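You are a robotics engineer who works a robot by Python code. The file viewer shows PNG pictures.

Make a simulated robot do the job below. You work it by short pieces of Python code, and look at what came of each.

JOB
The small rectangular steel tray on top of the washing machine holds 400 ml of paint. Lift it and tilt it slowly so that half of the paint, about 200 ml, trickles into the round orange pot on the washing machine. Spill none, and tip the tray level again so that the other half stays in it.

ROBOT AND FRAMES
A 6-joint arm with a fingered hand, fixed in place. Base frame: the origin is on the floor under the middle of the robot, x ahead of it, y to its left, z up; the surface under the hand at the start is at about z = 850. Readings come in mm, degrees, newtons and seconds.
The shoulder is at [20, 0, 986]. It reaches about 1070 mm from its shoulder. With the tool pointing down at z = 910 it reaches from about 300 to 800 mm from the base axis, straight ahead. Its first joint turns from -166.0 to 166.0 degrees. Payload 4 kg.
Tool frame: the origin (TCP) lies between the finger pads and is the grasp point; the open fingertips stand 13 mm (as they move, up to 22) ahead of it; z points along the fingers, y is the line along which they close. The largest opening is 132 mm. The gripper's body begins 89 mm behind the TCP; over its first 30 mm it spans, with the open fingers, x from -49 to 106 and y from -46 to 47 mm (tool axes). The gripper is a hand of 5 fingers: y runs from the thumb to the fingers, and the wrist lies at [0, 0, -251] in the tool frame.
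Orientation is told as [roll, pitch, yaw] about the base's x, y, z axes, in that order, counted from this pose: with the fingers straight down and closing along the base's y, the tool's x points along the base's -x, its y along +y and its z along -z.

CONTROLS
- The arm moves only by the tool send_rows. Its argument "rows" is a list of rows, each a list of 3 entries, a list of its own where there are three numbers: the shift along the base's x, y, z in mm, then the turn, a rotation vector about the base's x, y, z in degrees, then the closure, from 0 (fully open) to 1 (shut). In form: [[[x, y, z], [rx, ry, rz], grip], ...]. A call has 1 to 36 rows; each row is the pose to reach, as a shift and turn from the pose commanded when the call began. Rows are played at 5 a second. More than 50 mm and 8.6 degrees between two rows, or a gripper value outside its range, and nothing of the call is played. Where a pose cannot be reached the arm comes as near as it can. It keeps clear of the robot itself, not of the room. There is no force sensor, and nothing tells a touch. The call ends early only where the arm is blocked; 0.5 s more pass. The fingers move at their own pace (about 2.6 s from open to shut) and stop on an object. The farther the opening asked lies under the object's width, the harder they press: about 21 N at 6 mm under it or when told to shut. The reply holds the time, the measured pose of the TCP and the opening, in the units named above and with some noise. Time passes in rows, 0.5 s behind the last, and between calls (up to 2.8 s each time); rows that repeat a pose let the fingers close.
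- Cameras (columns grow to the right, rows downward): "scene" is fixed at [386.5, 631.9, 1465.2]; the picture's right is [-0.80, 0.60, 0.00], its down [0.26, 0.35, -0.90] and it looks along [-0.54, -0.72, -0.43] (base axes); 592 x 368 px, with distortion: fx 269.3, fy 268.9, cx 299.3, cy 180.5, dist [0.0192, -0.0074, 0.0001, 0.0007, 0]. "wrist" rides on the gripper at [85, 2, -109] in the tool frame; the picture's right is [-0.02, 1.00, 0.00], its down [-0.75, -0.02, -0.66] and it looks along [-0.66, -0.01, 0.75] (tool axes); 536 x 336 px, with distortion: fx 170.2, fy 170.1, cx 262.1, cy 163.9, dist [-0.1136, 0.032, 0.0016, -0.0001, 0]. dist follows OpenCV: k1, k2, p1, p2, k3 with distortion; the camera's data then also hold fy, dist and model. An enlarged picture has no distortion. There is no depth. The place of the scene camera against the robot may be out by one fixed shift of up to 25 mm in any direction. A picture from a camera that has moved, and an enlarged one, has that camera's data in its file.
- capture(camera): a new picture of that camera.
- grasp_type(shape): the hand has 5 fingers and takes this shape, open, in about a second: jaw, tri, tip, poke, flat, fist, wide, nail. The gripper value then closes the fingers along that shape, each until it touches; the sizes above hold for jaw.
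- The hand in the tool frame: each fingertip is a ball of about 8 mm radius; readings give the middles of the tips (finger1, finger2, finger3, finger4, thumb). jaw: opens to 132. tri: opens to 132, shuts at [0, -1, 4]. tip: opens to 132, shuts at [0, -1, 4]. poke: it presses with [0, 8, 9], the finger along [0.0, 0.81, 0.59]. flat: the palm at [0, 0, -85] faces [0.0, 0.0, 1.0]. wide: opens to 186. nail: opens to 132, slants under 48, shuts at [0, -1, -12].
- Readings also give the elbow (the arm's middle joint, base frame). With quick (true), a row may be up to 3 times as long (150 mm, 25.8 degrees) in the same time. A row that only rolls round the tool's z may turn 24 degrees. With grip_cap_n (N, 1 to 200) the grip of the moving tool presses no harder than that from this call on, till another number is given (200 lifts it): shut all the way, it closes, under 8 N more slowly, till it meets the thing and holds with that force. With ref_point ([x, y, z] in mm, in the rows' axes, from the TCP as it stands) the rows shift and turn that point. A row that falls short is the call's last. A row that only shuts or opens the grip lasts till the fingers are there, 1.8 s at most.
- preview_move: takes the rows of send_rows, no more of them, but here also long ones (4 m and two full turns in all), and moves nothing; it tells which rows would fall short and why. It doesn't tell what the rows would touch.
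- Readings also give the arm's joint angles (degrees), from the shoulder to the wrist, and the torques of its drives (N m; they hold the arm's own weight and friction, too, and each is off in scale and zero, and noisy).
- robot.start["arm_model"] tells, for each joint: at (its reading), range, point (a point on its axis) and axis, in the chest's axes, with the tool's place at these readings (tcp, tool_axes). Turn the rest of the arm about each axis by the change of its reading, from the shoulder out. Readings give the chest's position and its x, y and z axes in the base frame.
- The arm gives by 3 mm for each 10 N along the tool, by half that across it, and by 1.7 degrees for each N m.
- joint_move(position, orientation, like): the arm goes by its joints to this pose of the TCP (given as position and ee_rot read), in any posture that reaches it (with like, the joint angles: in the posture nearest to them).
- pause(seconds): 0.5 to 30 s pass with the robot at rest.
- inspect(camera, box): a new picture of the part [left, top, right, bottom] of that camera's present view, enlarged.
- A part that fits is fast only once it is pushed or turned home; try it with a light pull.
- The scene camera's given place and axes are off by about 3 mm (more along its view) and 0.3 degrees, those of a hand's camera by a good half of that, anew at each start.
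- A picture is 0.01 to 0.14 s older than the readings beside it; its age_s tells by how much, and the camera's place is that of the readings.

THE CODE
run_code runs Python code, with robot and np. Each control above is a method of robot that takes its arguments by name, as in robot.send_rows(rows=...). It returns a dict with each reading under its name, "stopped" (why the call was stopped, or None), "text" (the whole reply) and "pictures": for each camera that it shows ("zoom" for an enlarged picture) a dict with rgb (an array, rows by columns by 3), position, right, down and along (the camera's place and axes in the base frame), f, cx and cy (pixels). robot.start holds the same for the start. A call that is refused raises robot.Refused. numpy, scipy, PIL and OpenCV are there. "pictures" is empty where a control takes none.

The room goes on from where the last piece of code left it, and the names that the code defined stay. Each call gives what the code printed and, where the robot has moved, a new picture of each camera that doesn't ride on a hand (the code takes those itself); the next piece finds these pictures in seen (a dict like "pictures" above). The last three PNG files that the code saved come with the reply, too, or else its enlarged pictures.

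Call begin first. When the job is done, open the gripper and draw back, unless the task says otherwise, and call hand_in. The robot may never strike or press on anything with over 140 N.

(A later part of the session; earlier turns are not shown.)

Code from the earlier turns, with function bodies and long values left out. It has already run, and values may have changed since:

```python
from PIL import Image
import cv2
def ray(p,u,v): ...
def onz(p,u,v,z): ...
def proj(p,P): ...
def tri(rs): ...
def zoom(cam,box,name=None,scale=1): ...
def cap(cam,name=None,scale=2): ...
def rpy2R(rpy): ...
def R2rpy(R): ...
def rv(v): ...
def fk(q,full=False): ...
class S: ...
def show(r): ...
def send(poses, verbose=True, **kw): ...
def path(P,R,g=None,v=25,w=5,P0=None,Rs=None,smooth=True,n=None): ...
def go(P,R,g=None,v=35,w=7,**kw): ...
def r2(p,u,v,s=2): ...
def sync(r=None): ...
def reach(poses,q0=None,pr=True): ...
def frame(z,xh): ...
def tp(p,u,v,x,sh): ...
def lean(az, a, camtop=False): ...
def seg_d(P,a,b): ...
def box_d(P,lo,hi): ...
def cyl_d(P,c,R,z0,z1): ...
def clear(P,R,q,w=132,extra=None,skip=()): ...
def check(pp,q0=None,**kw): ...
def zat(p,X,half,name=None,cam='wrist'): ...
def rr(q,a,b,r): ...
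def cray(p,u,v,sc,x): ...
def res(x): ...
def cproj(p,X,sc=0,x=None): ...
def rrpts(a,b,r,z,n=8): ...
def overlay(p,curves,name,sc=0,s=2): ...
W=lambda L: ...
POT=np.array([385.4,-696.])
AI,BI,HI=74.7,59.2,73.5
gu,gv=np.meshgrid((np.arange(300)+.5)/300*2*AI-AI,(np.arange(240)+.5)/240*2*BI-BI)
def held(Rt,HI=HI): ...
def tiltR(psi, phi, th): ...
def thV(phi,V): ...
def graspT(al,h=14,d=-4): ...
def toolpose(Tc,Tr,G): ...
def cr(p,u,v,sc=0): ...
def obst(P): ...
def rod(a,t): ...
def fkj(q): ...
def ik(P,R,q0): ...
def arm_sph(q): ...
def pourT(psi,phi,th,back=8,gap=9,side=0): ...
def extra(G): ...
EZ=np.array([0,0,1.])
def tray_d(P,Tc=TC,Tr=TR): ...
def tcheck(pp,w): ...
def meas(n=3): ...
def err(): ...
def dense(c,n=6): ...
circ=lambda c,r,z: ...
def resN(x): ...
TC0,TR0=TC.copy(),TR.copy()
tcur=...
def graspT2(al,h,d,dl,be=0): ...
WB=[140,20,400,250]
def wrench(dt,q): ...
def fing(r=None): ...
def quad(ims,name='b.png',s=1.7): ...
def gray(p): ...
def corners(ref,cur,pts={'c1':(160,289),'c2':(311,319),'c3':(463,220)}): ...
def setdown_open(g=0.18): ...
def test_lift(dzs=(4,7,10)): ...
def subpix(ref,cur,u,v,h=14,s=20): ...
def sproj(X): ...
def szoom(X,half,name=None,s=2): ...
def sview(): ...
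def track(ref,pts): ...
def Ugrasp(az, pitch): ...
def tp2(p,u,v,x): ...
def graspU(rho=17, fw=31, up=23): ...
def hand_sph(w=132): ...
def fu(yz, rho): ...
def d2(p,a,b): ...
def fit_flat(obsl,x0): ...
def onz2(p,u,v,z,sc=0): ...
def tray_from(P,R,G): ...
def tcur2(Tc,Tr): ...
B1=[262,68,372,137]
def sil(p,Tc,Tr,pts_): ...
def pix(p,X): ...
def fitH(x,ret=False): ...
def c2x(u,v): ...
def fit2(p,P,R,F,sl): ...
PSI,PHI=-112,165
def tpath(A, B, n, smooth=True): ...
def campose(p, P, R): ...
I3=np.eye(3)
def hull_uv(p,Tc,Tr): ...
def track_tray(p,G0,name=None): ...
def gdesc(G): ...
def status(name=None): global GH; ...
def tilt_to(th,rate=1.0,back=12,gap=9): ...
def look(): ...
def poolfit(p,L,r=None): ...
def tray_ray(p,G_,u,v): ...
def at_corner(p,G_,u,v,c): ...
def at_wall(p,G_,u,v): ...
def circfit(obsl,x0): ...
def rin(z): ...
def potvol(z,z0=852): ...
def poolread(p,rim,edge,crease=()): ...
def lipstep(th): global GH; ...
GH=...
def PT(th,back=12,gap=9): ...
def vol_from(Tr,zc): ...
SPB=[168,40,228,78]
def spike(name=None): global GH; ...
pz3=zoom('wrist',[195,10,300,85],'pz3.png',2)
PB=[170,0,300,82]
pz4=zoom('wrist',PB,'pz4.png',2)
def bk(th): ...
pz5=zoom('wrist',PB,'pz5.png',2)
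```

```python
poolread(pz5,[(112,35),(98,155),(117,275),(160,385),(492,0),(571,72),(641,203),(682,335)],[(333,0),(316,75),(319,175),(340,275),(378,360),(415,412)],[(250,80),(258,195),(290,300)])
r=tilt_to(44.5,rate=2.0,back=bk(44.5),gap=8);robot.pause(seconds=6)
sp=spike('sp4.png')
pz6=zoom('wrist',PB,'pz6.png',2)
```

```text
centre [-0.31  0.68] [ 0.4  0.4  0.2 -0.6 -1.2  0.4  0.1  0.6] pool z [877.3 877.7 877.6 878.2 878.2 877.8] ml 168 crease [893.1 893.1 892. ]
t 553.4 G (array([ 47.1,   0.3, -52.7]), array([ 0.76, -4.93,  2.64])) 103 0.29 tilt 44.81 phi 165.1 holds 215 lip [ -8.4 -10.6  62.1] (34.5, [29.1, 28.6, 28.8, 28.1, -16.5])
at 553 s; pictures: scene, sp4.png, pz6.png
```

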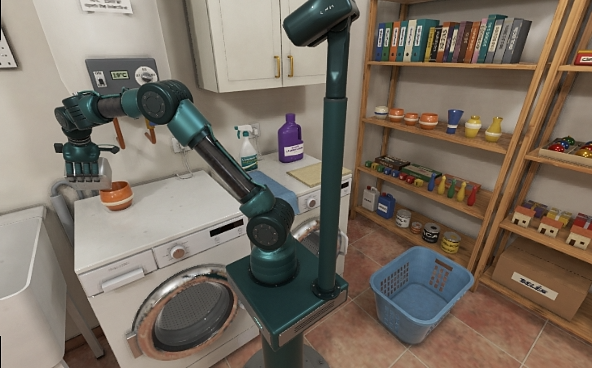

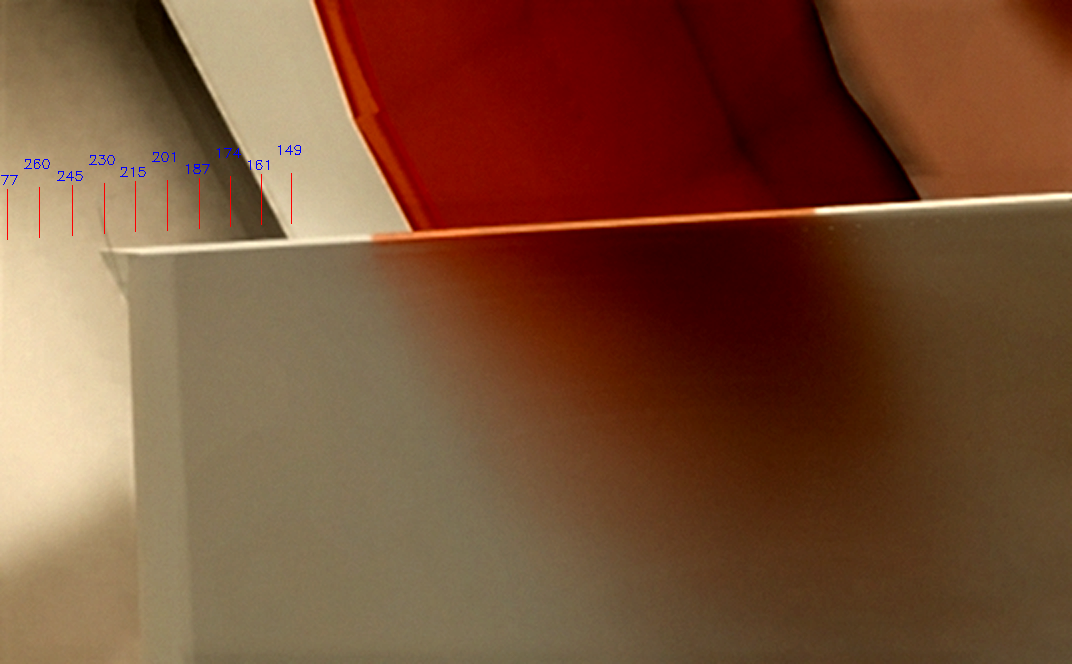

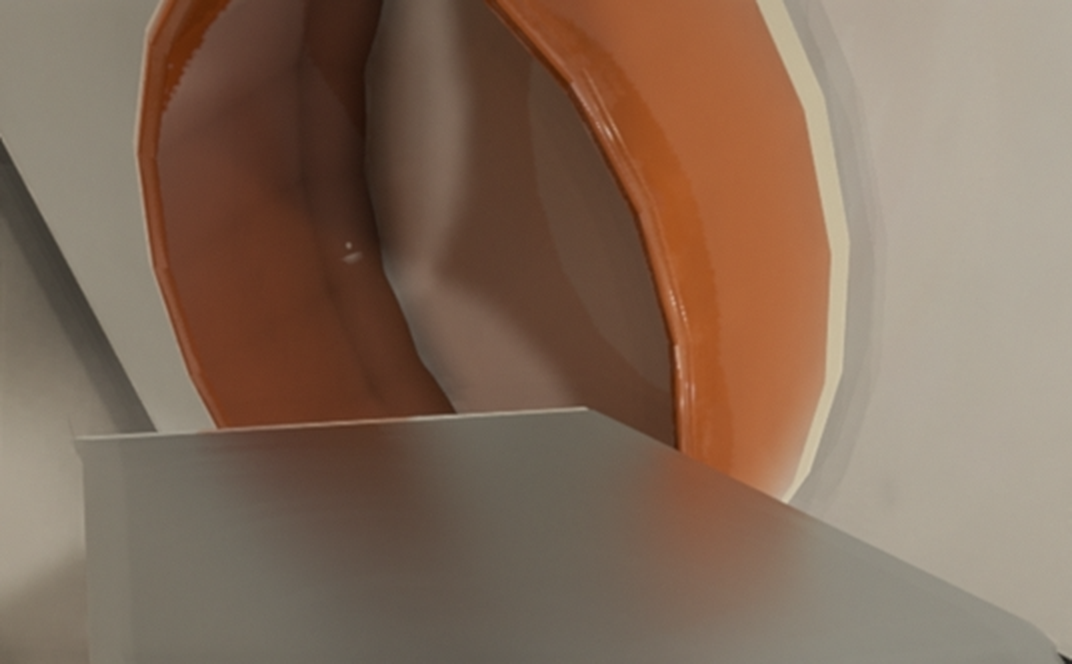

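```python
poolread(pz6,[(148,28),(135,152),(150,270),(192,385),(510,0),(582,72),(654,203),(692,335)],[(383,0),(366,72),(367,170),(385,270),(420,358),(455,410)],[(302,80),(305,195),(332,295)])
rows_=[]
for th in (43,41,38,41,43,44.6):
    tilt_to(th,rate=1.0,back=bk(th),gap=8);robot.pause(seconds=4)
    im=spike()[130:330,0:700].copy();cv2.putText(im,str(th),(500,180),0,.8,(0,0,255),2);rows_.append(im)
Image.fromarray(np.vstack([np.hstack([rows_[i],rows_[5-i]]) for i in range(3)])).save('hyst.png')
```

```text
centre [0.45 2.07] [ 0.3  0.2  0.6  0.2 -1.2  0.2  0.7  1. ] pool z [877.6 877.9 877.5 877.9 878.1 877.5] ml 168 crease [891.7 892.9 892.1]
t 560.0 G (array([ 47.3,   0.3, -52.5]), array([ 0.55, -4.9 ,  2.44])) 104 0.27 tilt 42.73 phi 164.7 holds 237 lip [ -6.  -10.9  65.6] (34.5, [29.1, 28.6, 28.8, 28.1, -16.5])
t 567.3 G (array([ 47.4,   0.3, -52.5]), array([ 0.46, -4.89,  2.33])) 104 0.23 tilt 41.30 phi 164.8 holds 255 lip [-5.3 -8.7 66. ] (34.5, [29.1, 28.6, 28.8, 28.1, -16.5])
t 575.5 G (array([ 47.4,   0.3, -52.5]), array([ 0.51, -4.93,  2.46])) 104 0.19 tilt 38.03 phi 164.9 holds 300 lip [-7.8 -7.7 69. ] (34.5, [29.1, 28.6, 28.8, 28.1, -16.5])
t 584.2 G (array([ 47.4,   0.3, -52.6]), array([ 0.57, -5.06,  2.62])) 104 0.32 tilt 40.81 phi 165.3 holds 264 lip [-8.7 -9.1 66.9] (34.5, [29.1, 28.6, 28.8, 28.1, -16.5])
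t 591.4 G (array([ 47.4,   0.3, -52.5]), array([ 0.52, -5.06,  2.54])) 104 0.22 tilt 43.01 phi 165.3 holds 236 lip [ -6.9 -11.5  64.9] (34.5, [29.1, 28.6, 28.8, 28.1, -16.5])
t 598.3 G (array([ 47.3,   0.3, -52.7]), array([ 0.74, -5.12,  2.71])) 104 0.32 tilt 44.39 phi 164.8 holds 218 lip [ -6.6 -10.   63.6] (34.5, [29.1, 28.6, 28.8, 28.1, -16.5])
at 598 s; pictures: scene, hyst.png
```

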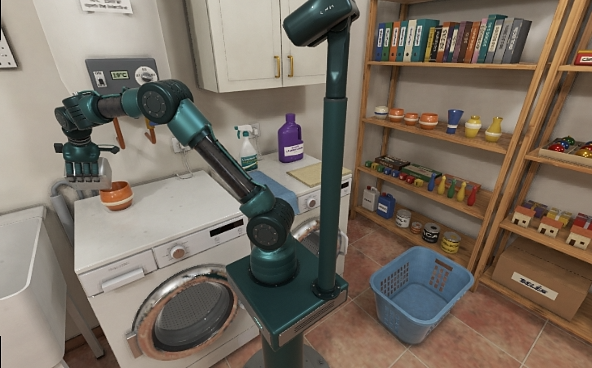

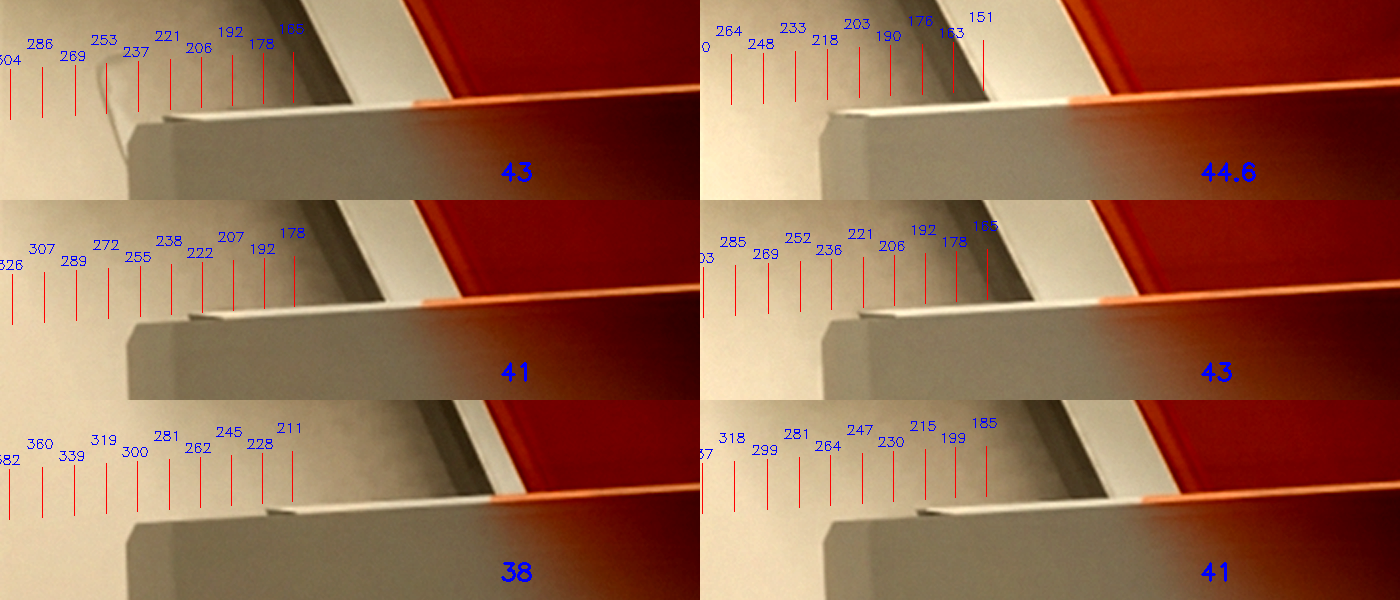

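```python
EX=extra(GH)
if check([(*toolpose(*PT(th,back=bk(th),gap=8),GH),1.0) for th in (46,49,53)],w=44,extra=EX,skip=('pot',)):
    tilt_to(48,rate=1.0,back=bk(48),gap=8)
    tilt_to(51.2,rate=0.5,back=bk(51.2),gap=8);robot.pause(seconds=3)
    G_,Tc,Tr,p=status();GH=G_;im1=look();robot.pause(seconds=2);im2=look()
    tilt_to(44,rate=2.5,back=bk(44),gap=8);robot.pause(seconds=8)
    sp=spike()[130:330,0:700];tilt_to(42,rate=1,back=bk(42),gap=8);robot.pause(seconds=4);sp2=spike()[130:330,0:700]
    Image.fromarray(np.vstack([im1,im2])).save('pour6.png');Image.fromarray(np.hstack([sp,sp2])).save('sp5.png')
    pz7=zoom('wrist',PB,'pz7.png',2)
```

```text
min margin 30.7 end [  53.74   35.16    0.     65.44    4.11   58.98 -135.19]
{'knobs': -12, 'boiler': -5, 'panel': -5, 'pipeL': 78, 'tap': 93}
at 598 s; pictures: none, as the robot has not moved
```

```python
q=np.array(S.last['joint angles'])
for psi in (-112,-118,-124):
    for th in (42,46,49.4,52):
        P,R=toolpose(*pourT(psi,PHI,th,back=bk(th),gap=8,side=-3),GH);q,e=ik(P,R,q)
        print(psi,th,q.round(),round(e,2),(P-251*R[:,2]).round(),{k:int(v) for k,v in sorted(clear(P,R,q,w=44,extra=EX,skip=('pot',)).items(),key=lambda a:a[1])[:3]})
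sD2=zoom('scene',[50,40,210,160],'sD2.png',2)
```

```text
-112 42 [  47.   32.    0.   76.   20.   45. -143.] 0.0 [ 424. -474. 1279.] {'panel': 37, 'boiler': 54, 'knobs': 59}
-112 46 [  49.   33.    0.   73.   15.   50. -141.] 0.01 [ 416. -494. 1291.] {'panel': 19, 'boiler': 33, 'knobs': 34}
-112 49.4 [  51.   34.    0.   69.   10.   54. -139.] 0.01 [ 409. -511. 1300.] {'panel': 8, 'knobs': 12, 'boiler': 14}
-112 52 [  53.   35.    0.   67.    6.   58. -136.] 0.0 [ 404. -525. 1306.] {'knobs': -5, 'boiler': 0, 'panel': 0}
-118 42 [  45.   35.    0.   71.   26.   48. -141.] 0.0 [ 447. -479. 1279.] {'panel': 53, 'boiler': 65, 'knobs': 77}
-118 46 [  47.   36.    0.   68.   21.   53. -139.] 0.01 [ 437. -498. 1291.] {'panel': 36, 'boiler': 43, 'knobs': 53}
-118 49.4 [  50.   36.    0.   65.   16.   57. -137.] 0.01 [ 429. -515. 1300.] {'boiler': 24, 'panel': 24, 'knobs': 31}
-118 52 [  51.   37.    0.   63.   12.   60. -134.] 0.0 [ 422. -528. 1306.] {'boiler': 9, 'knobs': 13, 'panel': 16}
-124 42 [  43.   39.    0.   64.   33.   52. -141.] 0.0 [ 470. -487. 1279.] {'panel': 71, 'boiler': 75, 'tap': 81}
-124 46 [  46.   39.    0.   61.   28.   56. -139.] 0.01 [ 458. -505. 1291.] {'boiler': 53, 'panel': 53, 'knobs': 74}
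-124 49.4 [  48.   39.    0.   59.   23.   60. -136.] 0.01 [ 447. -520. 1300.] {'boiler': 33, 'panel': 41, 'knobs': 52}
-124 52 [  50.   40.    0.   57.   19.   62. -133.] 0.0 [ 439. -533. 1306.] {'boiler': 18, 'panel': 32, 'knobs': 35}
at 598 s; pictures: sD2.png
```

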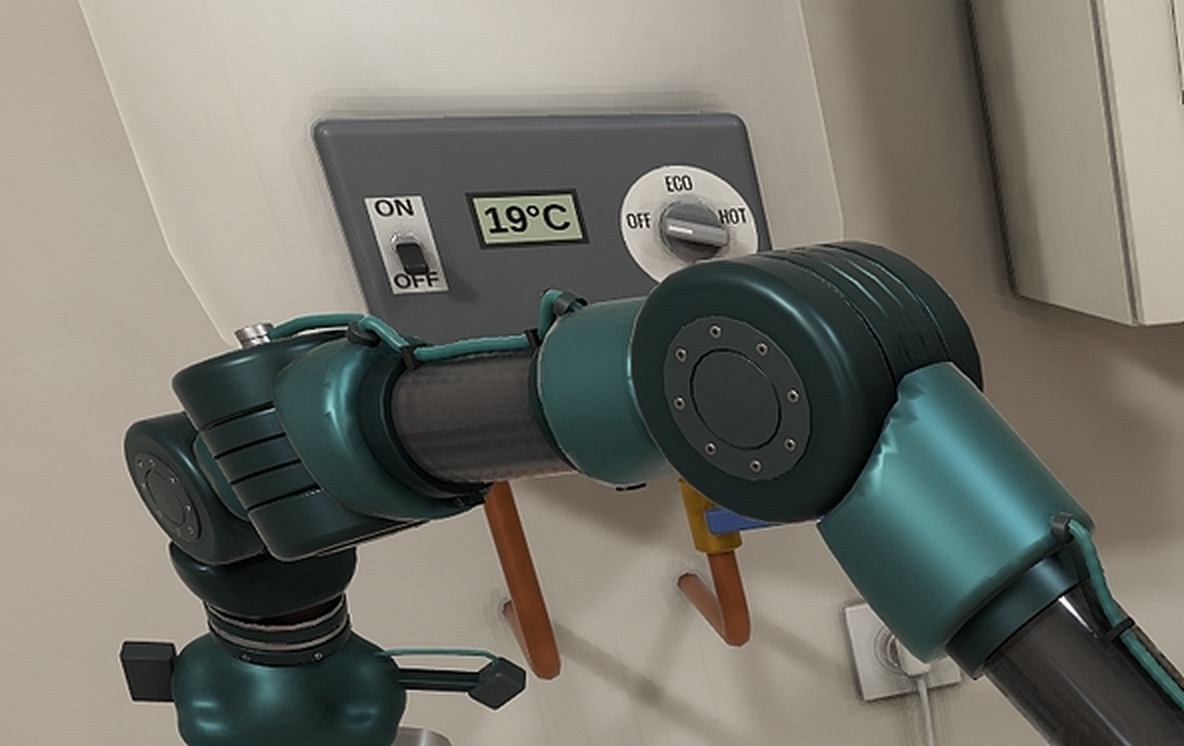

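```python
tilt_to(42,rate=1,back=bk(42),gap=8)
pp=[(*toolpose(*pourT(ps,PHI,42,back=bk(42),gap=9,side=-3),GH),1.0) for ps in -112-16*(1-np.cos(np.pi*np.arange(1,31)/30))/2]
PSI=-128
if check(pp+[(*toolpose(*PT(th,back=bk(th),gap=8),GH),1.0) for th in (46,49,52)],w=44,extra=EX,skip=('pot',)):
    send(pp);G_,Tc,Tr,p=status();GH=G_
    tilt_to(47,rate=1.0,back=bk(47),gap=8);G_,Tc,Tr,p=status();GH=G_
    Image.fromarray(look()).save('pour6.png')
```

```text
min margin 28.7 end [  48.41   42.11    0.     52.83   24.27   64.51 -133.91]
{'boiler': 24, 'panel': 37, 'knobs': 51, 'tap': 65, 'pipeL': 86}
t 607.6 pos [478.6, -613.8, 1059.3] rot [-26.4, -11.1, -24.2] w 34.5 stop None
  q [42.1, 42.4, 0.0, 56.8, 40.3, 55.0, -143.7] tq [0.73, -32.87, -1.08, -11.26, 0.54, -0.89, -0.17]
t 608.6 G (array([ 47.4,   0.3, -52.9]), array([ 1.03, -5.28,  2.93])) 104 0.26 tilt 41.82 phi 165.1 holds 250 lip [-9.5 -7.6 66.3] (34.5, [29.1, 28.6, 27.8, 28.1, -16.5])
t 614.9 G (array([ 47.5,   0.3, -52.9]), array([ 0.86, -5.57,  3.22])) 106 0.27 tilt 46.74 phi 165.3 holds 196 lip [-12.3  -9.8  61.1] (34.4, [29.1, 28.6, 27.8, 28.1, -16.5])
at 615 s; pictures: scene, pour6.png
```

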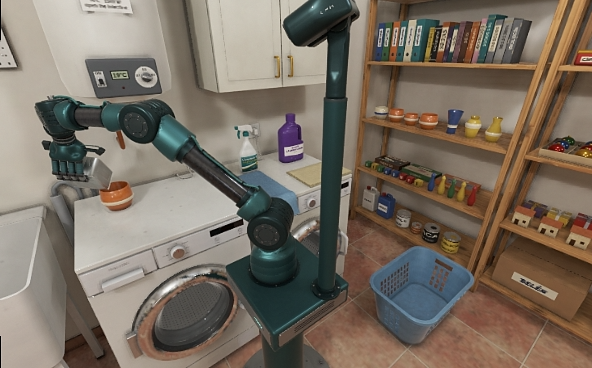

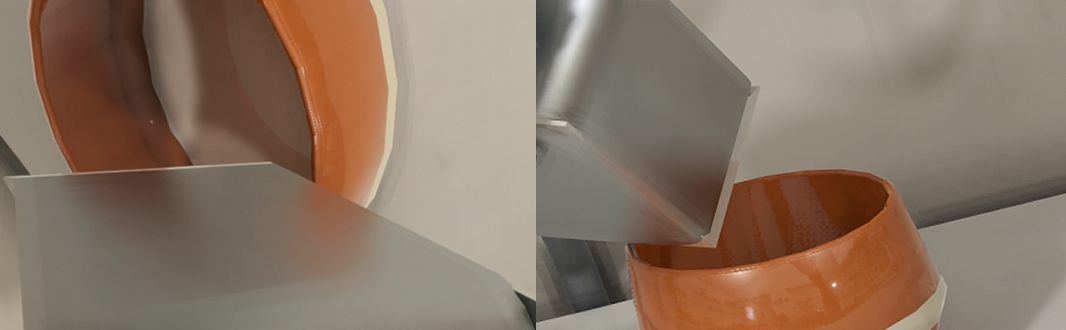

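```python
tilt_to(51.2,rate=0.7,back=bk(51.2),gap=8);robot.pause(seconds=2)
G_,Tc,Tr,p=status();GH=G_;im1=look();robot.pause(seconds=2);im2=look()
tilt_to(45.5,rate=2.5,back=bk(45.5),gap=8);robot.pause(seconds=8)
sp=spike()[130:330,0:700];tilt_to(43,rate=1,back=bk(43),gap=8);robot.pause(seconds=4);sp2=spike()[130:330,0:700]
Image.fromarray(np.vstack([im1,im2])).save('pour7.png');Image.fromarray(np.hstack([sp,sp2])).save('sp5.png')
pz7=zoom('wrist',PB,'pz7.png',2)
```

```text
t 624.8 G (array([ 47.8,   0.1, -53.1]), array([ 1.06, -6.37,  3.56])) 108 0.3 tilt 50.30 phi 165.5 holds 162 lip [-14.  -10.1  57.7] (33.4, [29.1, 28.6, 27.8, 28.6, -16.4])
t 638.8 G (array([ 47.6,   0.1, -53.2]), array([ 1.36, -5.89,  3.33])) 107 0.28 tilt 46.23 phi 165.2 holds 200 lip [-10.5  -8.8  60.2] (32.9, [29.1, 28.6, 27.8, 28.6, -16.9])
t 647.0 G (array([ 47.6,   0. , -53.3]), array([ 1.52, -5.9 ,  2.92])) 107 0.22 tilt 43.26 phi 164.6 holds 229 lip [-9.4 -7.6 64.3] (33.2, [29.1, 28.6, 27.8, 28.3, -16.6])
at 647 s; pictures: scene, pour7.png, sp5.png, pz7.png
```

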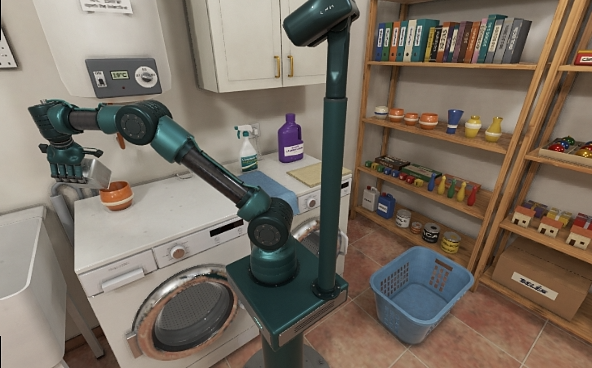

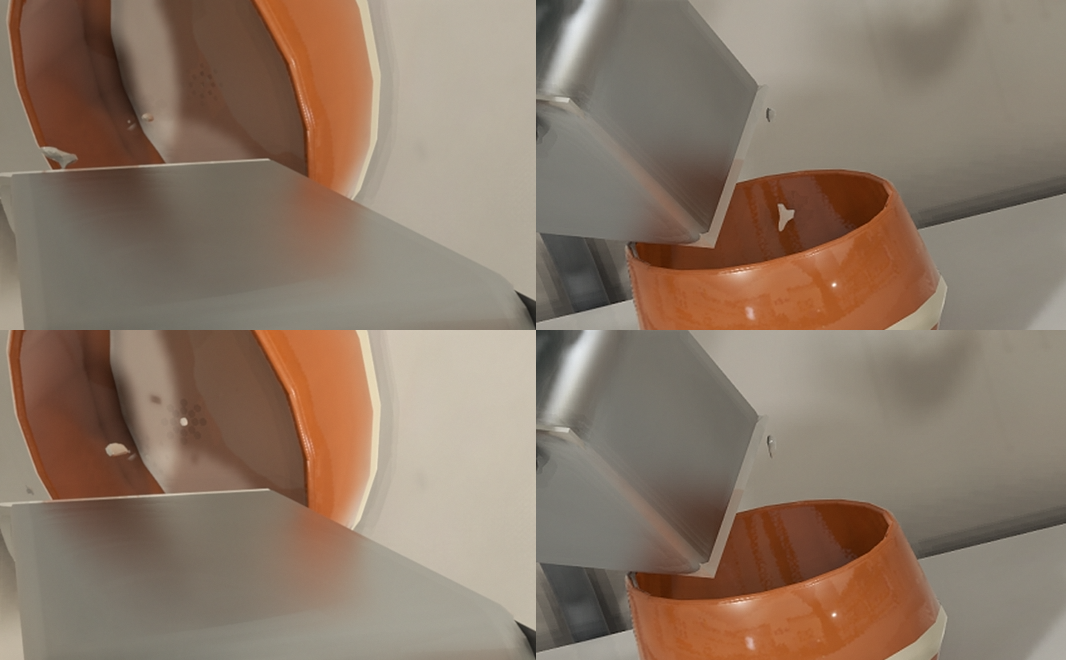

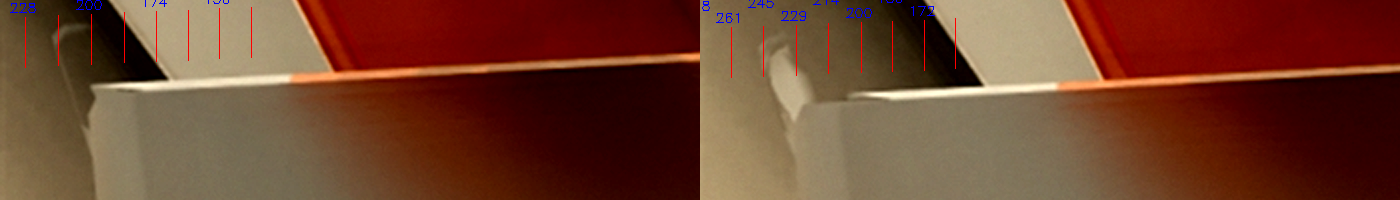

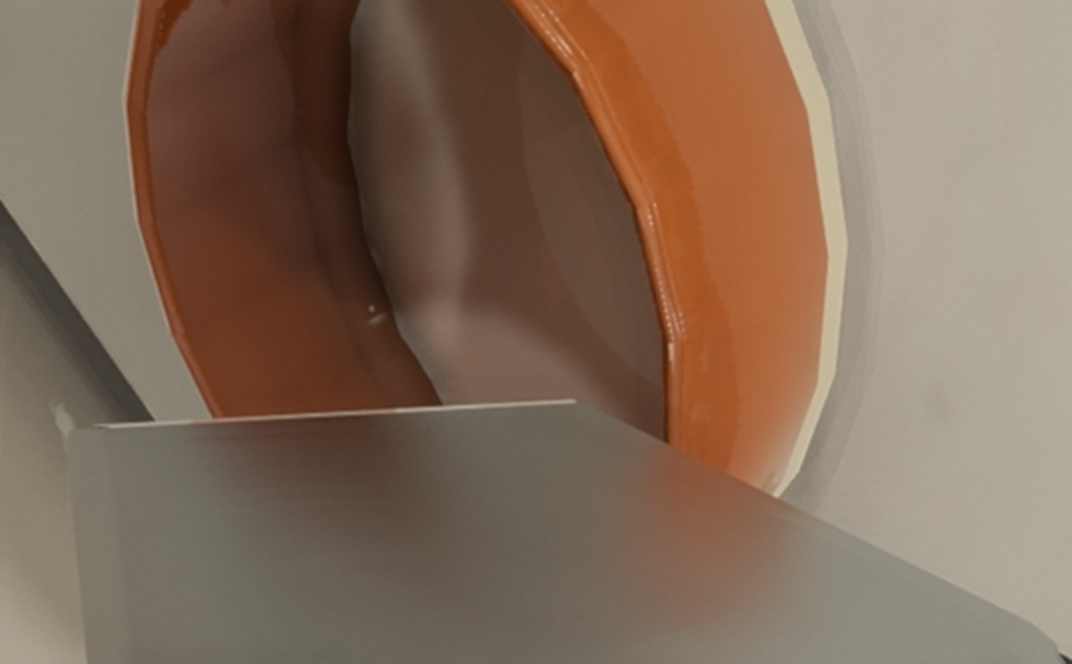

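```python
poolread(pz7,[(135,0),(124,100),(134,215),(168,330),(205,412),(532,0),(588,72),(652,200),(682,335)],[(358,0),(349,50),(349,135),(366,235),(398,325),(440,402)],[(292,60),(302,160),(325,265)])
def spike2():
    im=spike();return im[60:300,0:700]
tilt_to(39,rate=1.5,back=bk(39),gap=8);robot.pause(seconds=4);a_=spike2()
tilt_to(43,rate=1.5,back=bk(43),gap=8);robot.pause(seconds=4);b_=spike2()
Image.fromarray(np.hstack([a_,b_])).save('sp6.png')
```

```text
centre [-0.34 -0.29] [ 0.2 -0.1  0.3  0.3  0.6 -0.6  0.1  0.9  0.6] pool z [880.  880.2 880.1 880.1 880.1 880.6] ml 189 crease [893.1 891.2 891.5]
t 654.9 G (array([ 47.8,   0.2, -53.1]), array([ 1.1 , -6.  ,  3.03])) 109 0.25 tilt 38.91 phi 165.6 holds 291 lip [-8.1 -7.7 67.8] (33.0, [29.1, 28.6, 27.8, 27.4, -16.3])
t 663.0 G (array([ 47.9,   0.2, -53.1]), array([ 1.07, -6.09,  2.84])) 109 0.24 tilt 42.90 phi 165.1 holds 237 lip [-9.7 -8.8 63.7] (32.8, [29.1, 28.6, 27.8, 27.4, -16.3])
at 663 s; pictures: scene, sp6.png
```

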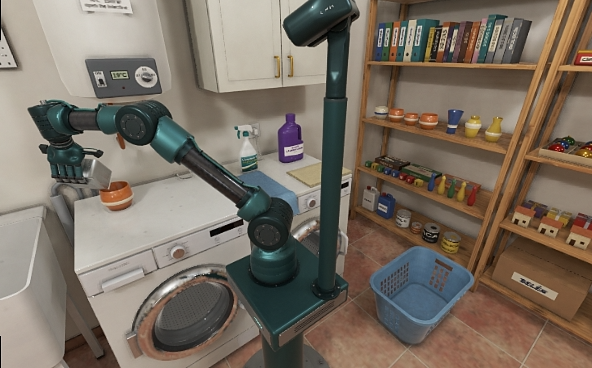

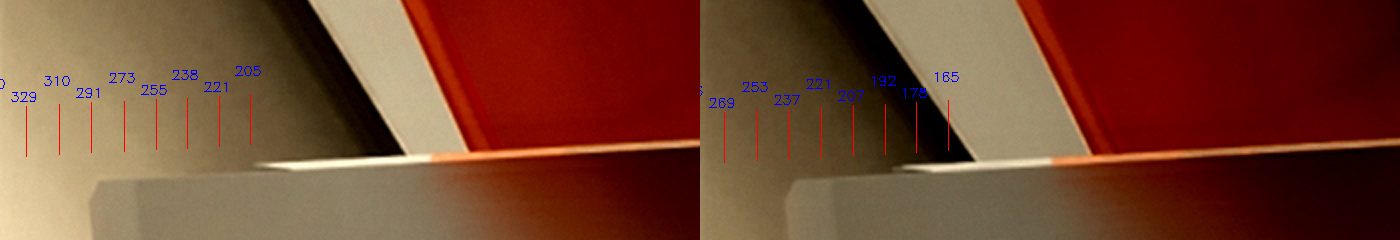

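```python
EX=extra(GH)
ss=(1-np.cos(np.pi*np.arange(1,37)/36))/2
pp=[(*toolpose(*pourT(-128+16*min(1,s*1.3),PHI,43*(1-s)+1e-3,back=bk(43*(1-s))*(1-s)+2*s,gap=8+8*s,side=-3),GH),1.0) for s in ss]
PSI=-112
if check(pp,w=44,extra=EX,skip=('pot',)):
    send(pp);robot.pause(seconds=8);G_,Tc,Tr,p=status('tl2.png');GH=G_;print(Tr[2]*57.3)
    b7=zoom('wrist',B1,'b7.png',2)
```

```text
min margin 27.4 end [  30.66   41.04    0.     98.1    55.08   -2.12 -138.2 ]
{'boiler': 73, 'tap': 73, 'panel': 76, 'pipeL': 85, 'top': 88}
t 670.4 pos [458.2, -579.3, 983.1] rot [-65.9, 0.8, -4.1] w 33.1 stop None
  q [30.7, 41.0, 0.0, 98.0, 55.1, -2.1, -138.1] tq [0.15, -30.97, -1.05, -8.75, 2.97, -1.52, -0.01]
t 679.4 G (array([ 47.5,   0.3, -52.8]), array([ 0.6 , -6.62,  2.52])) 105 0.22 tilt 0.59 phi -22.7 holds 1284 lip [ 0.1  2.7 93.6] (33.1, [29.1, 28.6, 27.8, 28.4, -14.9])
[-0.54  0.23 57.3 ]
at 679 s; pictures: scene, tl2.png, b7.png
```

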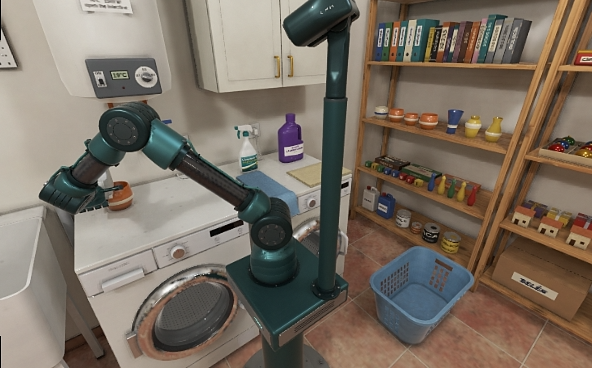

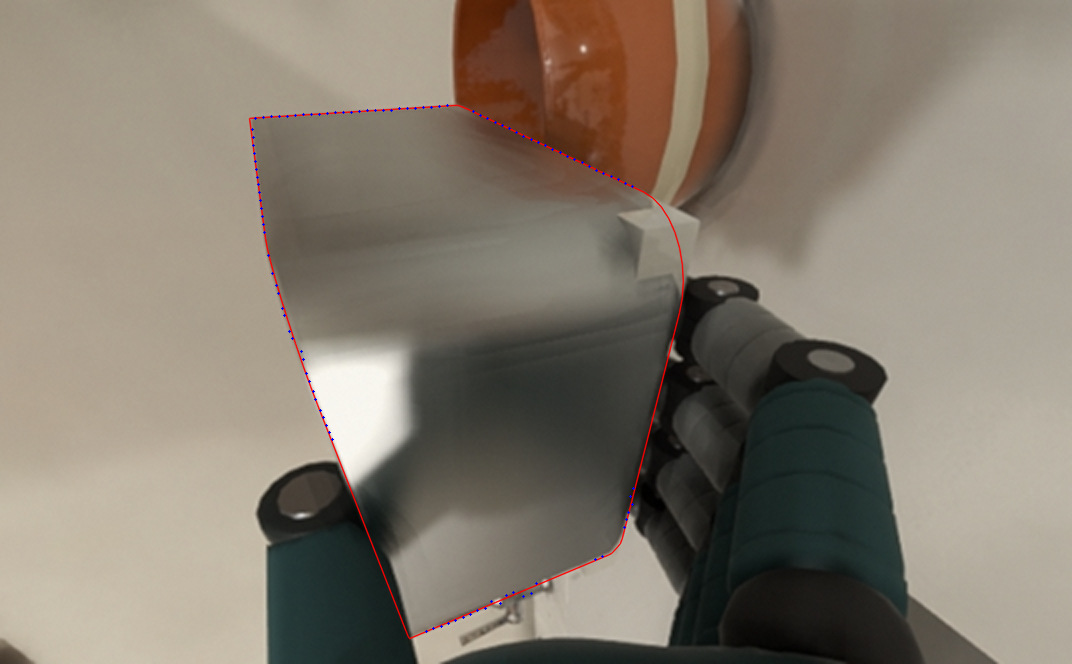

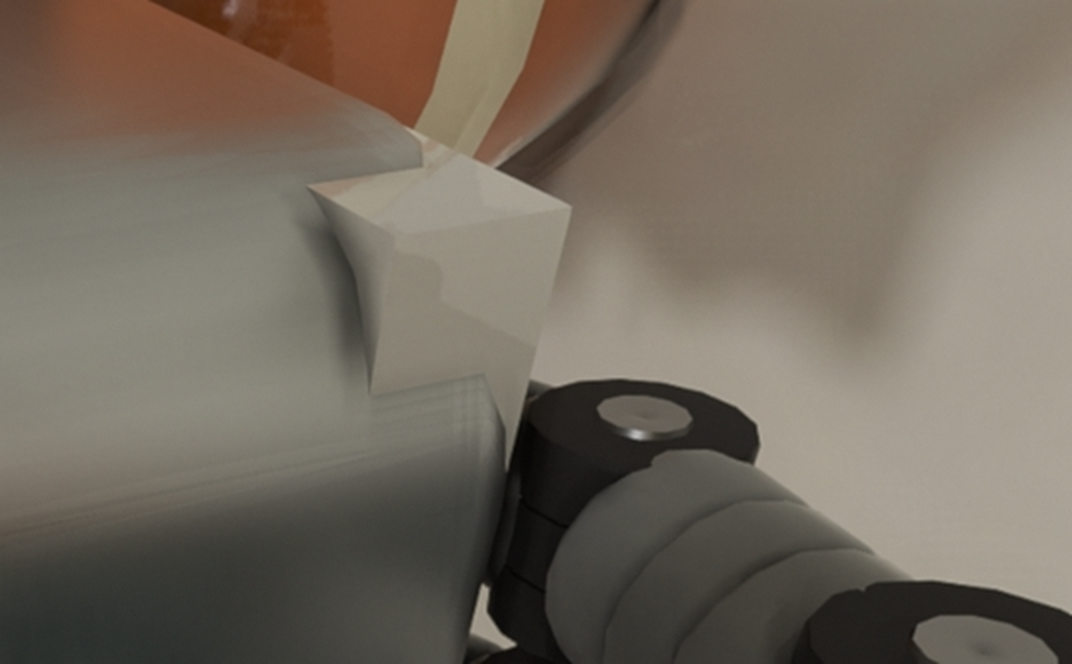

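```python
EX=extra(GH)
A=tray_from(S.P,S.R,GH);Trt=rv([0,0,90])
B=(np.array([455,-480,1020.]),Trt);C=(np.array([455,-365,985.]),Trt);D_=(np.array([455,-365,931.]),Trt)
p1=tpath(A,B,22);p2=tpath(B,C,24);p3=tpath(C,D_,14)
for pp in (p1,p1+p2): ok=check(pp,w=44,extra=EX)
reach(p1+p2+p3)
if ok:
    send(p1,verbose=False);send(p2,verbose=False);send(p3);G_,Tc,Tr,p=status('tl3.png');GH=G_;print(Tc,Tr[2]*57.3,np.degrees(np.arctan2(Tr[1,0],Tr[0,0])))
    P,R=err();tq1=S.tq.copy();q=np.array(S.last['joint angles'])
    print('tips',np.array(S.last['fingertips'])@R.T+P)
```

```text
min margin 24.5 end [  16.81   34.49    0.    119.36   59.51   -4.82 -122.17]
{'pot': 9, 'top': 72, 'pipeL': 85, 'tap': 113, 'wall': 191}
min margin 18.8 end [   1.73   37.19    0.    127.41   65.2     2.78 -106.17]
{'pot': 9, 'top': 45, 'pipeL': 85, 'tap': 113, 'wall': 191}
min margin 18.8 end [  1.74  44.25   0.   128.    65.06  -0.45 -99.24]
t 692.1 pos [454.3, -319.2, 878.7] rot [-65.4, 0.4, 2.3] w 33.1 stop None
  q [1.9, 44.2, 0.0, 127.8, 65.0, -0.4, -99.3] tq [0.79, -26.89, -1.58, -2.36, 3.93, -0.05, -0.03]
t 693.1 G (array([ 47.9,   0.3, -53. ]), array([ 0.68, -6.57,  2.4 ])) 102 0.23 tilt 0.15 phi 99.9 holds 1297 lip [  9.6 254.3 -12.4] (33.1, [29.1, 28.6, 27.8, 28.4, -14.9])
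[ 454.32 -367.17  931.74] [ 0.03 -0.14 57.3 ] 89.87087654480327
err [-0.39 -1.73  0.59] [-0.03 -0.05 -0.25] tq [  0.17 -26.61  -0.84  -2.3    3.95   0.06  -0.11]
tips [[ 418.76 -313.87  850.13]
 [ 441.65 -313.25  850.38]
 [ 465.75 -312.62  850.94]
 [ 489.21 -311.33  850.28]
 [ 454.66 -323.21  893.35]]
at 695 s; pictures: scene, tl3.png
```

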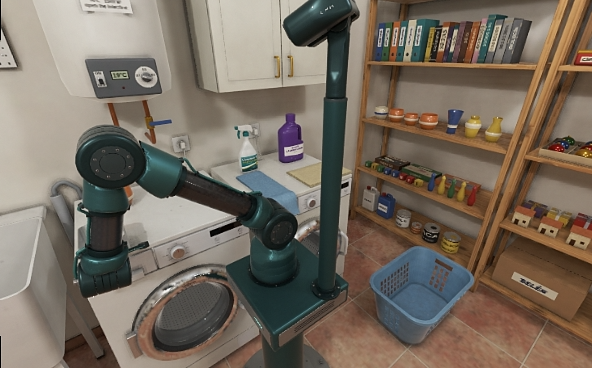

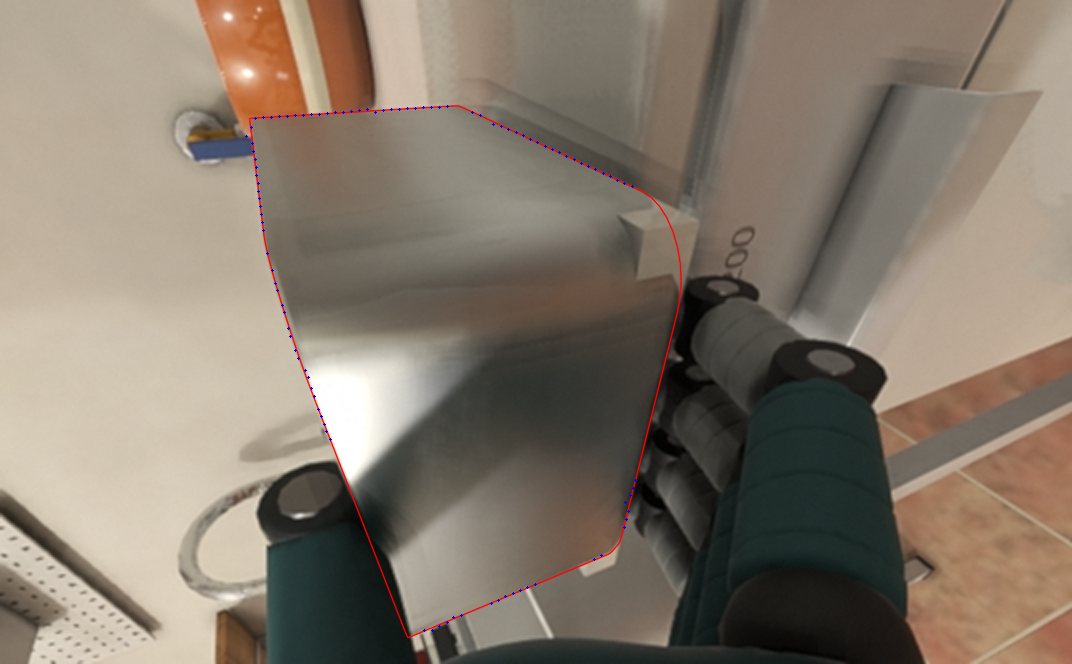

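```python
Pd=S.P.copy();Rd=S.R.copy()
for dz in (4,6,7.3):
    send(path(Pd-EZ*dz,Rd,n=4),verbose=False);P,R=meas(2);print(dz,P,wrench(S.tq-tq1,q)[1])
Pd=S.P.copy()
for capn in (10,4):
    send([(Pd,Rd,1.0)]*3,verbose=False,grip_cap_n=capn);G_,Tc,Tr,p=status();print(capn,Tc,Tr[2]*57.3);GH=G_
send([(Pd+EZ*dz,Rd,1-w/132) for dz,w in [(0.3,42),(1,47),(1.8,52),(2.5,57),(3.5,64),(4.5,72),(5.5,82),(6.5,95),(7.5,110),(8,124),(8,124),(8,124)]],verbose=False)
P,R=meas(2);print(fing())
w22=cap('wrist');overlay(w22,tcur(np.array([454.3,-367,924.9]),Trt),'w22.png')
```

```text
4 [ 454.4 -317.3  874.2] [ 1.15  0.6  -0.48 -0.16  0.11 -0.32]
6 [ 454.9 -319.7  873.1] [ 0.4   0.92  0.95  0.02  0.14 -0.14]
7.3 [ 455.2  -319.35  871.2 ] [ 1.32  0.18  2.55 -0.31  0.14 -0.27]
t 702.6 G (array([ 48.1,   0.4, -53.7]), array([ 0.54, -6.74,  2.23])) 99 0.24 tilt 0.18 phi 38.2 holds 1295 lip [ 11.2 253.9 -19.2] (33.0, [27.9, 28.1, 28.0, 28.4, -21.7])
10 [ 455.64 -367.27  924.7 ] [-0.14 -0.11 57.3 ]
t 704.5 G (array([ 48.2,   0.4, -54.3]), array([ 0.59, -6.48,  2.2 ])) 102 0.25 tilt 0.06 phi 105.8 holds 1299 lip [  9.  254.1 -17.2] (34.5, [27.9, 28.1, 27.3, 27.0, -25.9])
4 [ 453.39 -367.    926.9 ] [ 0.02 -0.06 57.3 ]
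(122.6, [70.4, 69.8, 69.9, 70.1, -71.9], [5.3, 4.2, 4.8, 5.7, 3.2])
at 711 s; pictures: scene, w22.png
```

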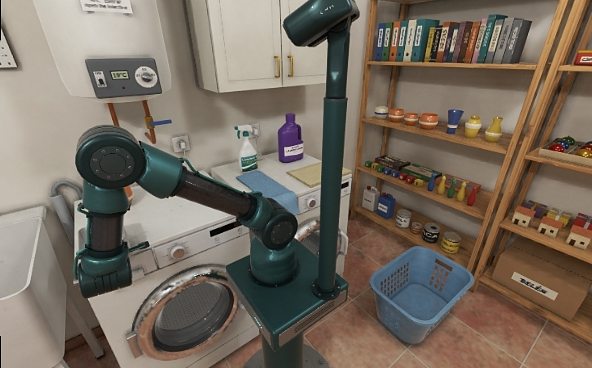

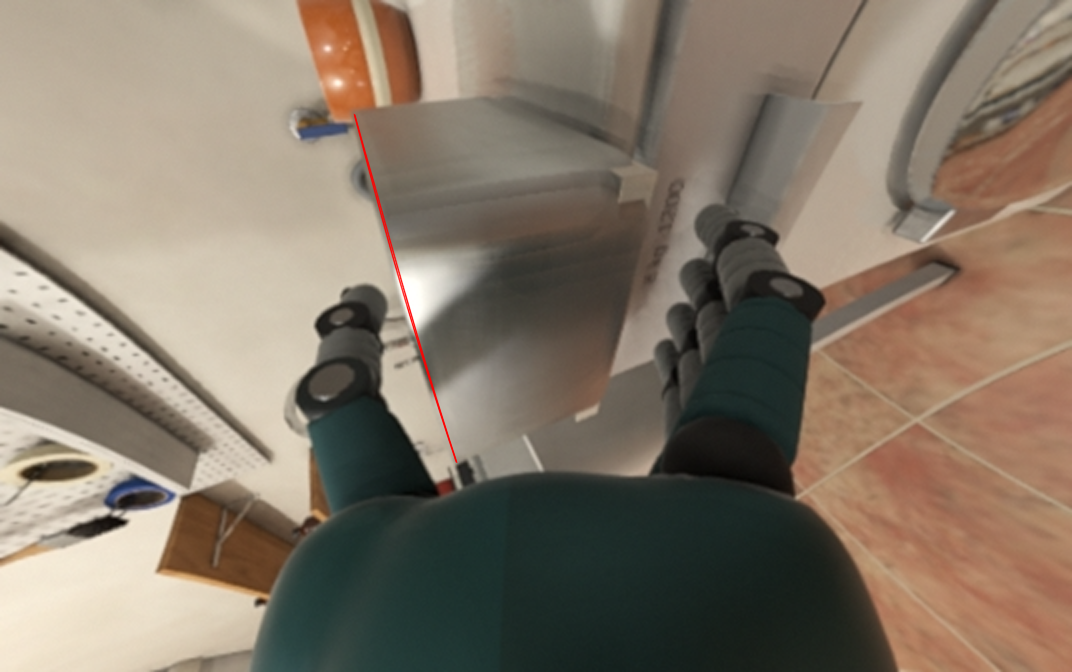

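```python
S.P,S.R=P,R
TC=np.array([454.3,-367,924.9]);TR=Trt
P1=S.P+[0,95,5];P2=P1+[0,0,115];P3=np.array([450,-300,1060.]);R3=rv(-lean(90,45,True)[:,2]*270)@lean(90,45,True)
pp=path(P1,S.R,v=15)+path(P2,S.R,P0=P1,Rs=S.R,v=25)+path(P3,R3,P0=P2,Rs=S.R,v=25)
print(min((tray_d(hand_sph(124)[:,:3]@R.T+P,TC,TR)-hand_sph(124)[:,3]).min() for P,R,g in pp))
for a in np.arange(15,271,15): pp.append((P3,rv(R3[:,2]*a)@R3,S.g))
if check(pp,w=132):
    send(pp,grip_cap_n=200);robot.grasp_type(shape='wide');S.g=0.;P,R=err();S.P,S.R=P,R
    G=graspT2(20,10,0,5);Pg,Rg=toolpose(TC,TR,G)
    pq=path(Pg+EZ*45,Rg,v=25)
    if check(pq,w=186):
        send(pq);w23=zoom('wrist',WB);overlay(w23,tcur(TC,TR),'w23.png')
```

```text
8.729686248188159
min margin 13.5 end [  7.15  16.29   0.   113.    53.68  29.44 136.17]
{'top': 21, 'knobs': 253, 'panel': 255, 'boiler': 268, 'pot': 284}
t 720.0 pos [450.7, -302.1, 1058.9] rot [-0.2, 44.9, 89.6] w 122.6 stop None
  q [7.3, 16.4, 0.0, 112.8, 53.5, 29.5, 136.3] tq [0.49, -17.96, -1.5, -7.3, 1.44, -0.41, -0.1]
err [ 0.7 -2.  -1.1] [ 0.1 -0.  -0. ] tq [  0.4  -18.73  -1.72  -7.22   1.46  -0.29  -0.12]
min margin 31.9 end [ 30.1   22.79   0.   106.81  20.45  36.77 130.63]
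{'top': 101, 'knobs': 222, 'panel': 224, 'pot': 225, 'boiler': 241}
t 724.3 pos [452.9, -365.2, 960.9] rot [0.2, 20.1, 95.1] w 185.6 stop None
  q [29.8, 22.6, 0.0, 106.8, 20.9, 37.1, 130.6] tq [0.91, -20.66, -1.21, -7.93, 0.91, 0.07, -0.16]
at 724 s; pictures: scene, w23.png
```

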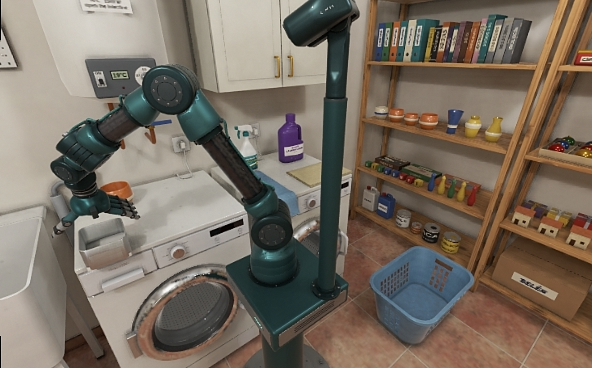

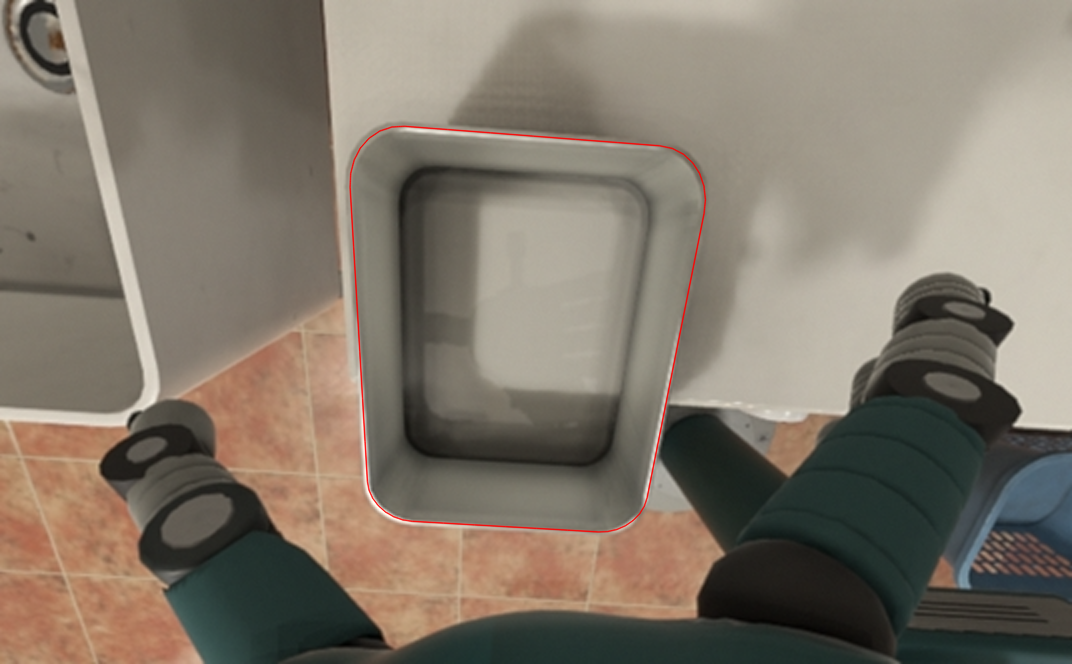

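```python
print(TC,TR,G)
print(Pg,Rg)
print(S.P,S.R,S.g)
p=cap('scene','c2_s0.png'); p=cap('wrist','c2_w0.png')
```

```text
[ 454.3 -367.   924.9] [[ 0. -1.  0.]
 [ 1.  0.  0.]
 [ 0.  0.  1.]] (array([  0.,   0., -10.]), array([[-0.94, -0.09, -0.34],
       [-0.08,  1.  , -0.03],
       [ 0.34, -0.  , -0.94]]))
[ 454.3 -367.   914.9] [[ 0.08 -1.    0.03]
 [-0.94 -0.09 -0.34]
 [ 0.34 -0.   -0.94]]
[ 454.3 -367.   959.9] [[ 0.08 -1.    0.03]
 [-0.94 -0.09 -0.34]
 [ 0.34 -0.   -0.94]] 0.0
at 724 s; pictures: c2_s0.png, c2_w0.png
```

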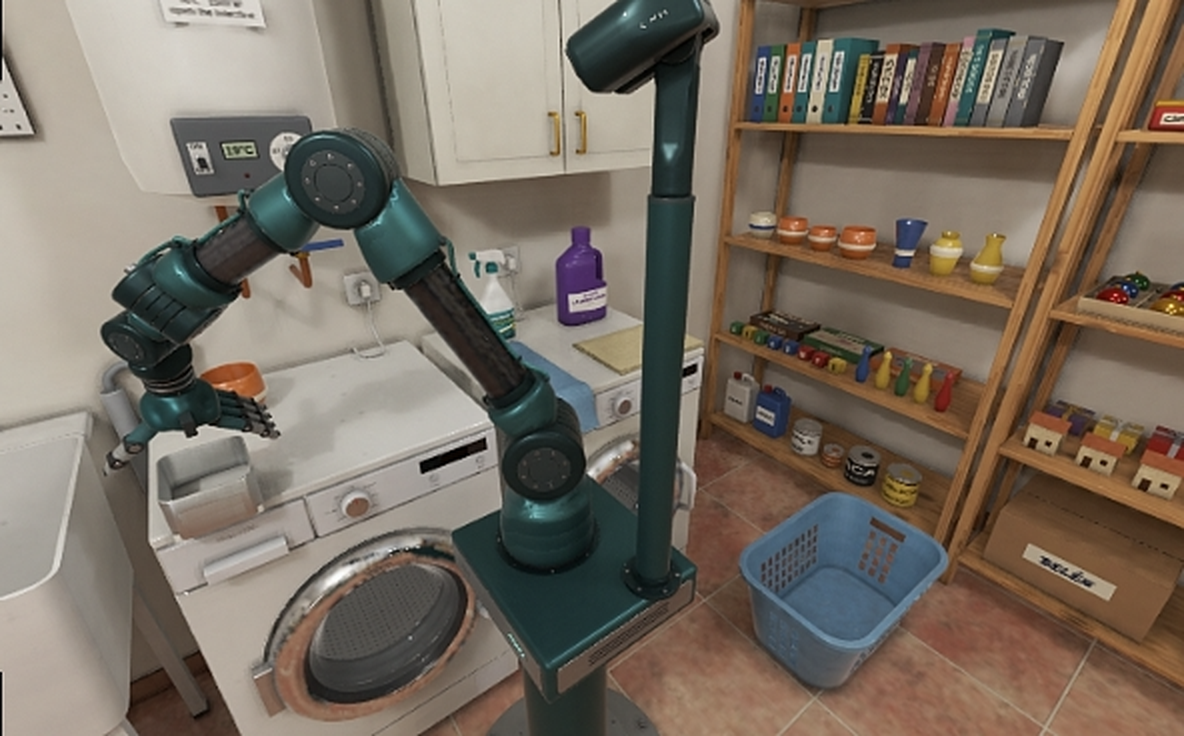

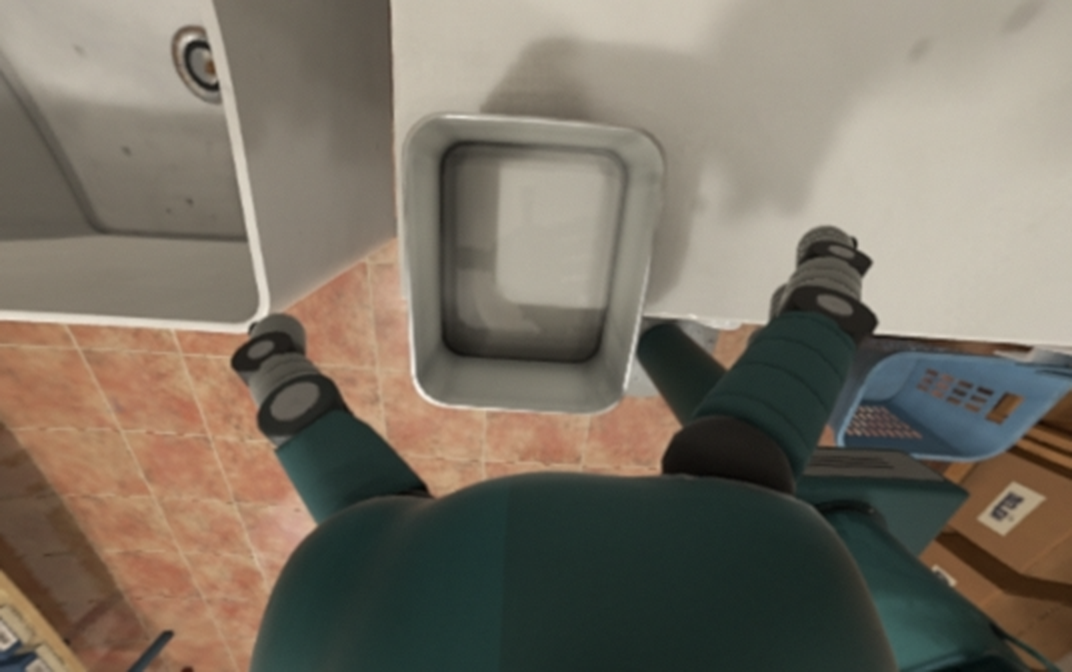

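```python
def tpath(way,v=9,w=1.5):
    # way: list of (x,y,yaw); smooth spline
    from scipy.interpolate import PchipInterpolator as PI
    way=np.array(way,float)
    d=np.r_[0,np.cumsum(np.maximum(np.linalg.norm(np.diff(way[:,:2],axis=0),axis=1)/v,np.abs(np.diff(way[:,2]))/w))]
    f=PI(d,way); n=int(np.ceil(d[-1]*1.4))
    s=np.arange(1,n+1)/n; s=(1-np.cos(np.pi*s))/2
    return f(s*d[-1])
def tposes(W,dz=2.5,g=1):
    out=[]
    for x,y,a in W:
        P,R=toolpose(np.array([x,y,TC[2]+dz]),rv([0,0,a]),G); out.append((P,R,g))
    return out
W1=tpath([(454.3,-367,90),(454.3,-430,90)])
W2=tpath([(454.3,-430,90),(340,-470,86),(225,-535,72)])
W3=tpath([(225,-535,72),(190,-610,42),(188,-668,31)])
pp=tposes(np.r_[W1,W2,W3])
print(len(W1),len(W2),len(W3))
print(check(pp,w=128,extra=extra(G),skip=('top',)))
print(TC0,TR0,POT)
```

```text
10 40 39
min margin 30.0 end [ 65.02  43.3    0.    76.41  32.72  51.6  141.57]
{'pipeR': 26, 'boiler': 31, 'valve': 32, 'pot': 39, 'pipeL': 41}
True
[ 194.4 -669.8  924.9] [[ 0.86 -0.52  0.  ]
 [ 0.52  0.86  0.  ]
 [ 0.    0.    1.  ]] [ 385.4 -696. ]
at 724 s; pictures: none, as the robot has not moved
```

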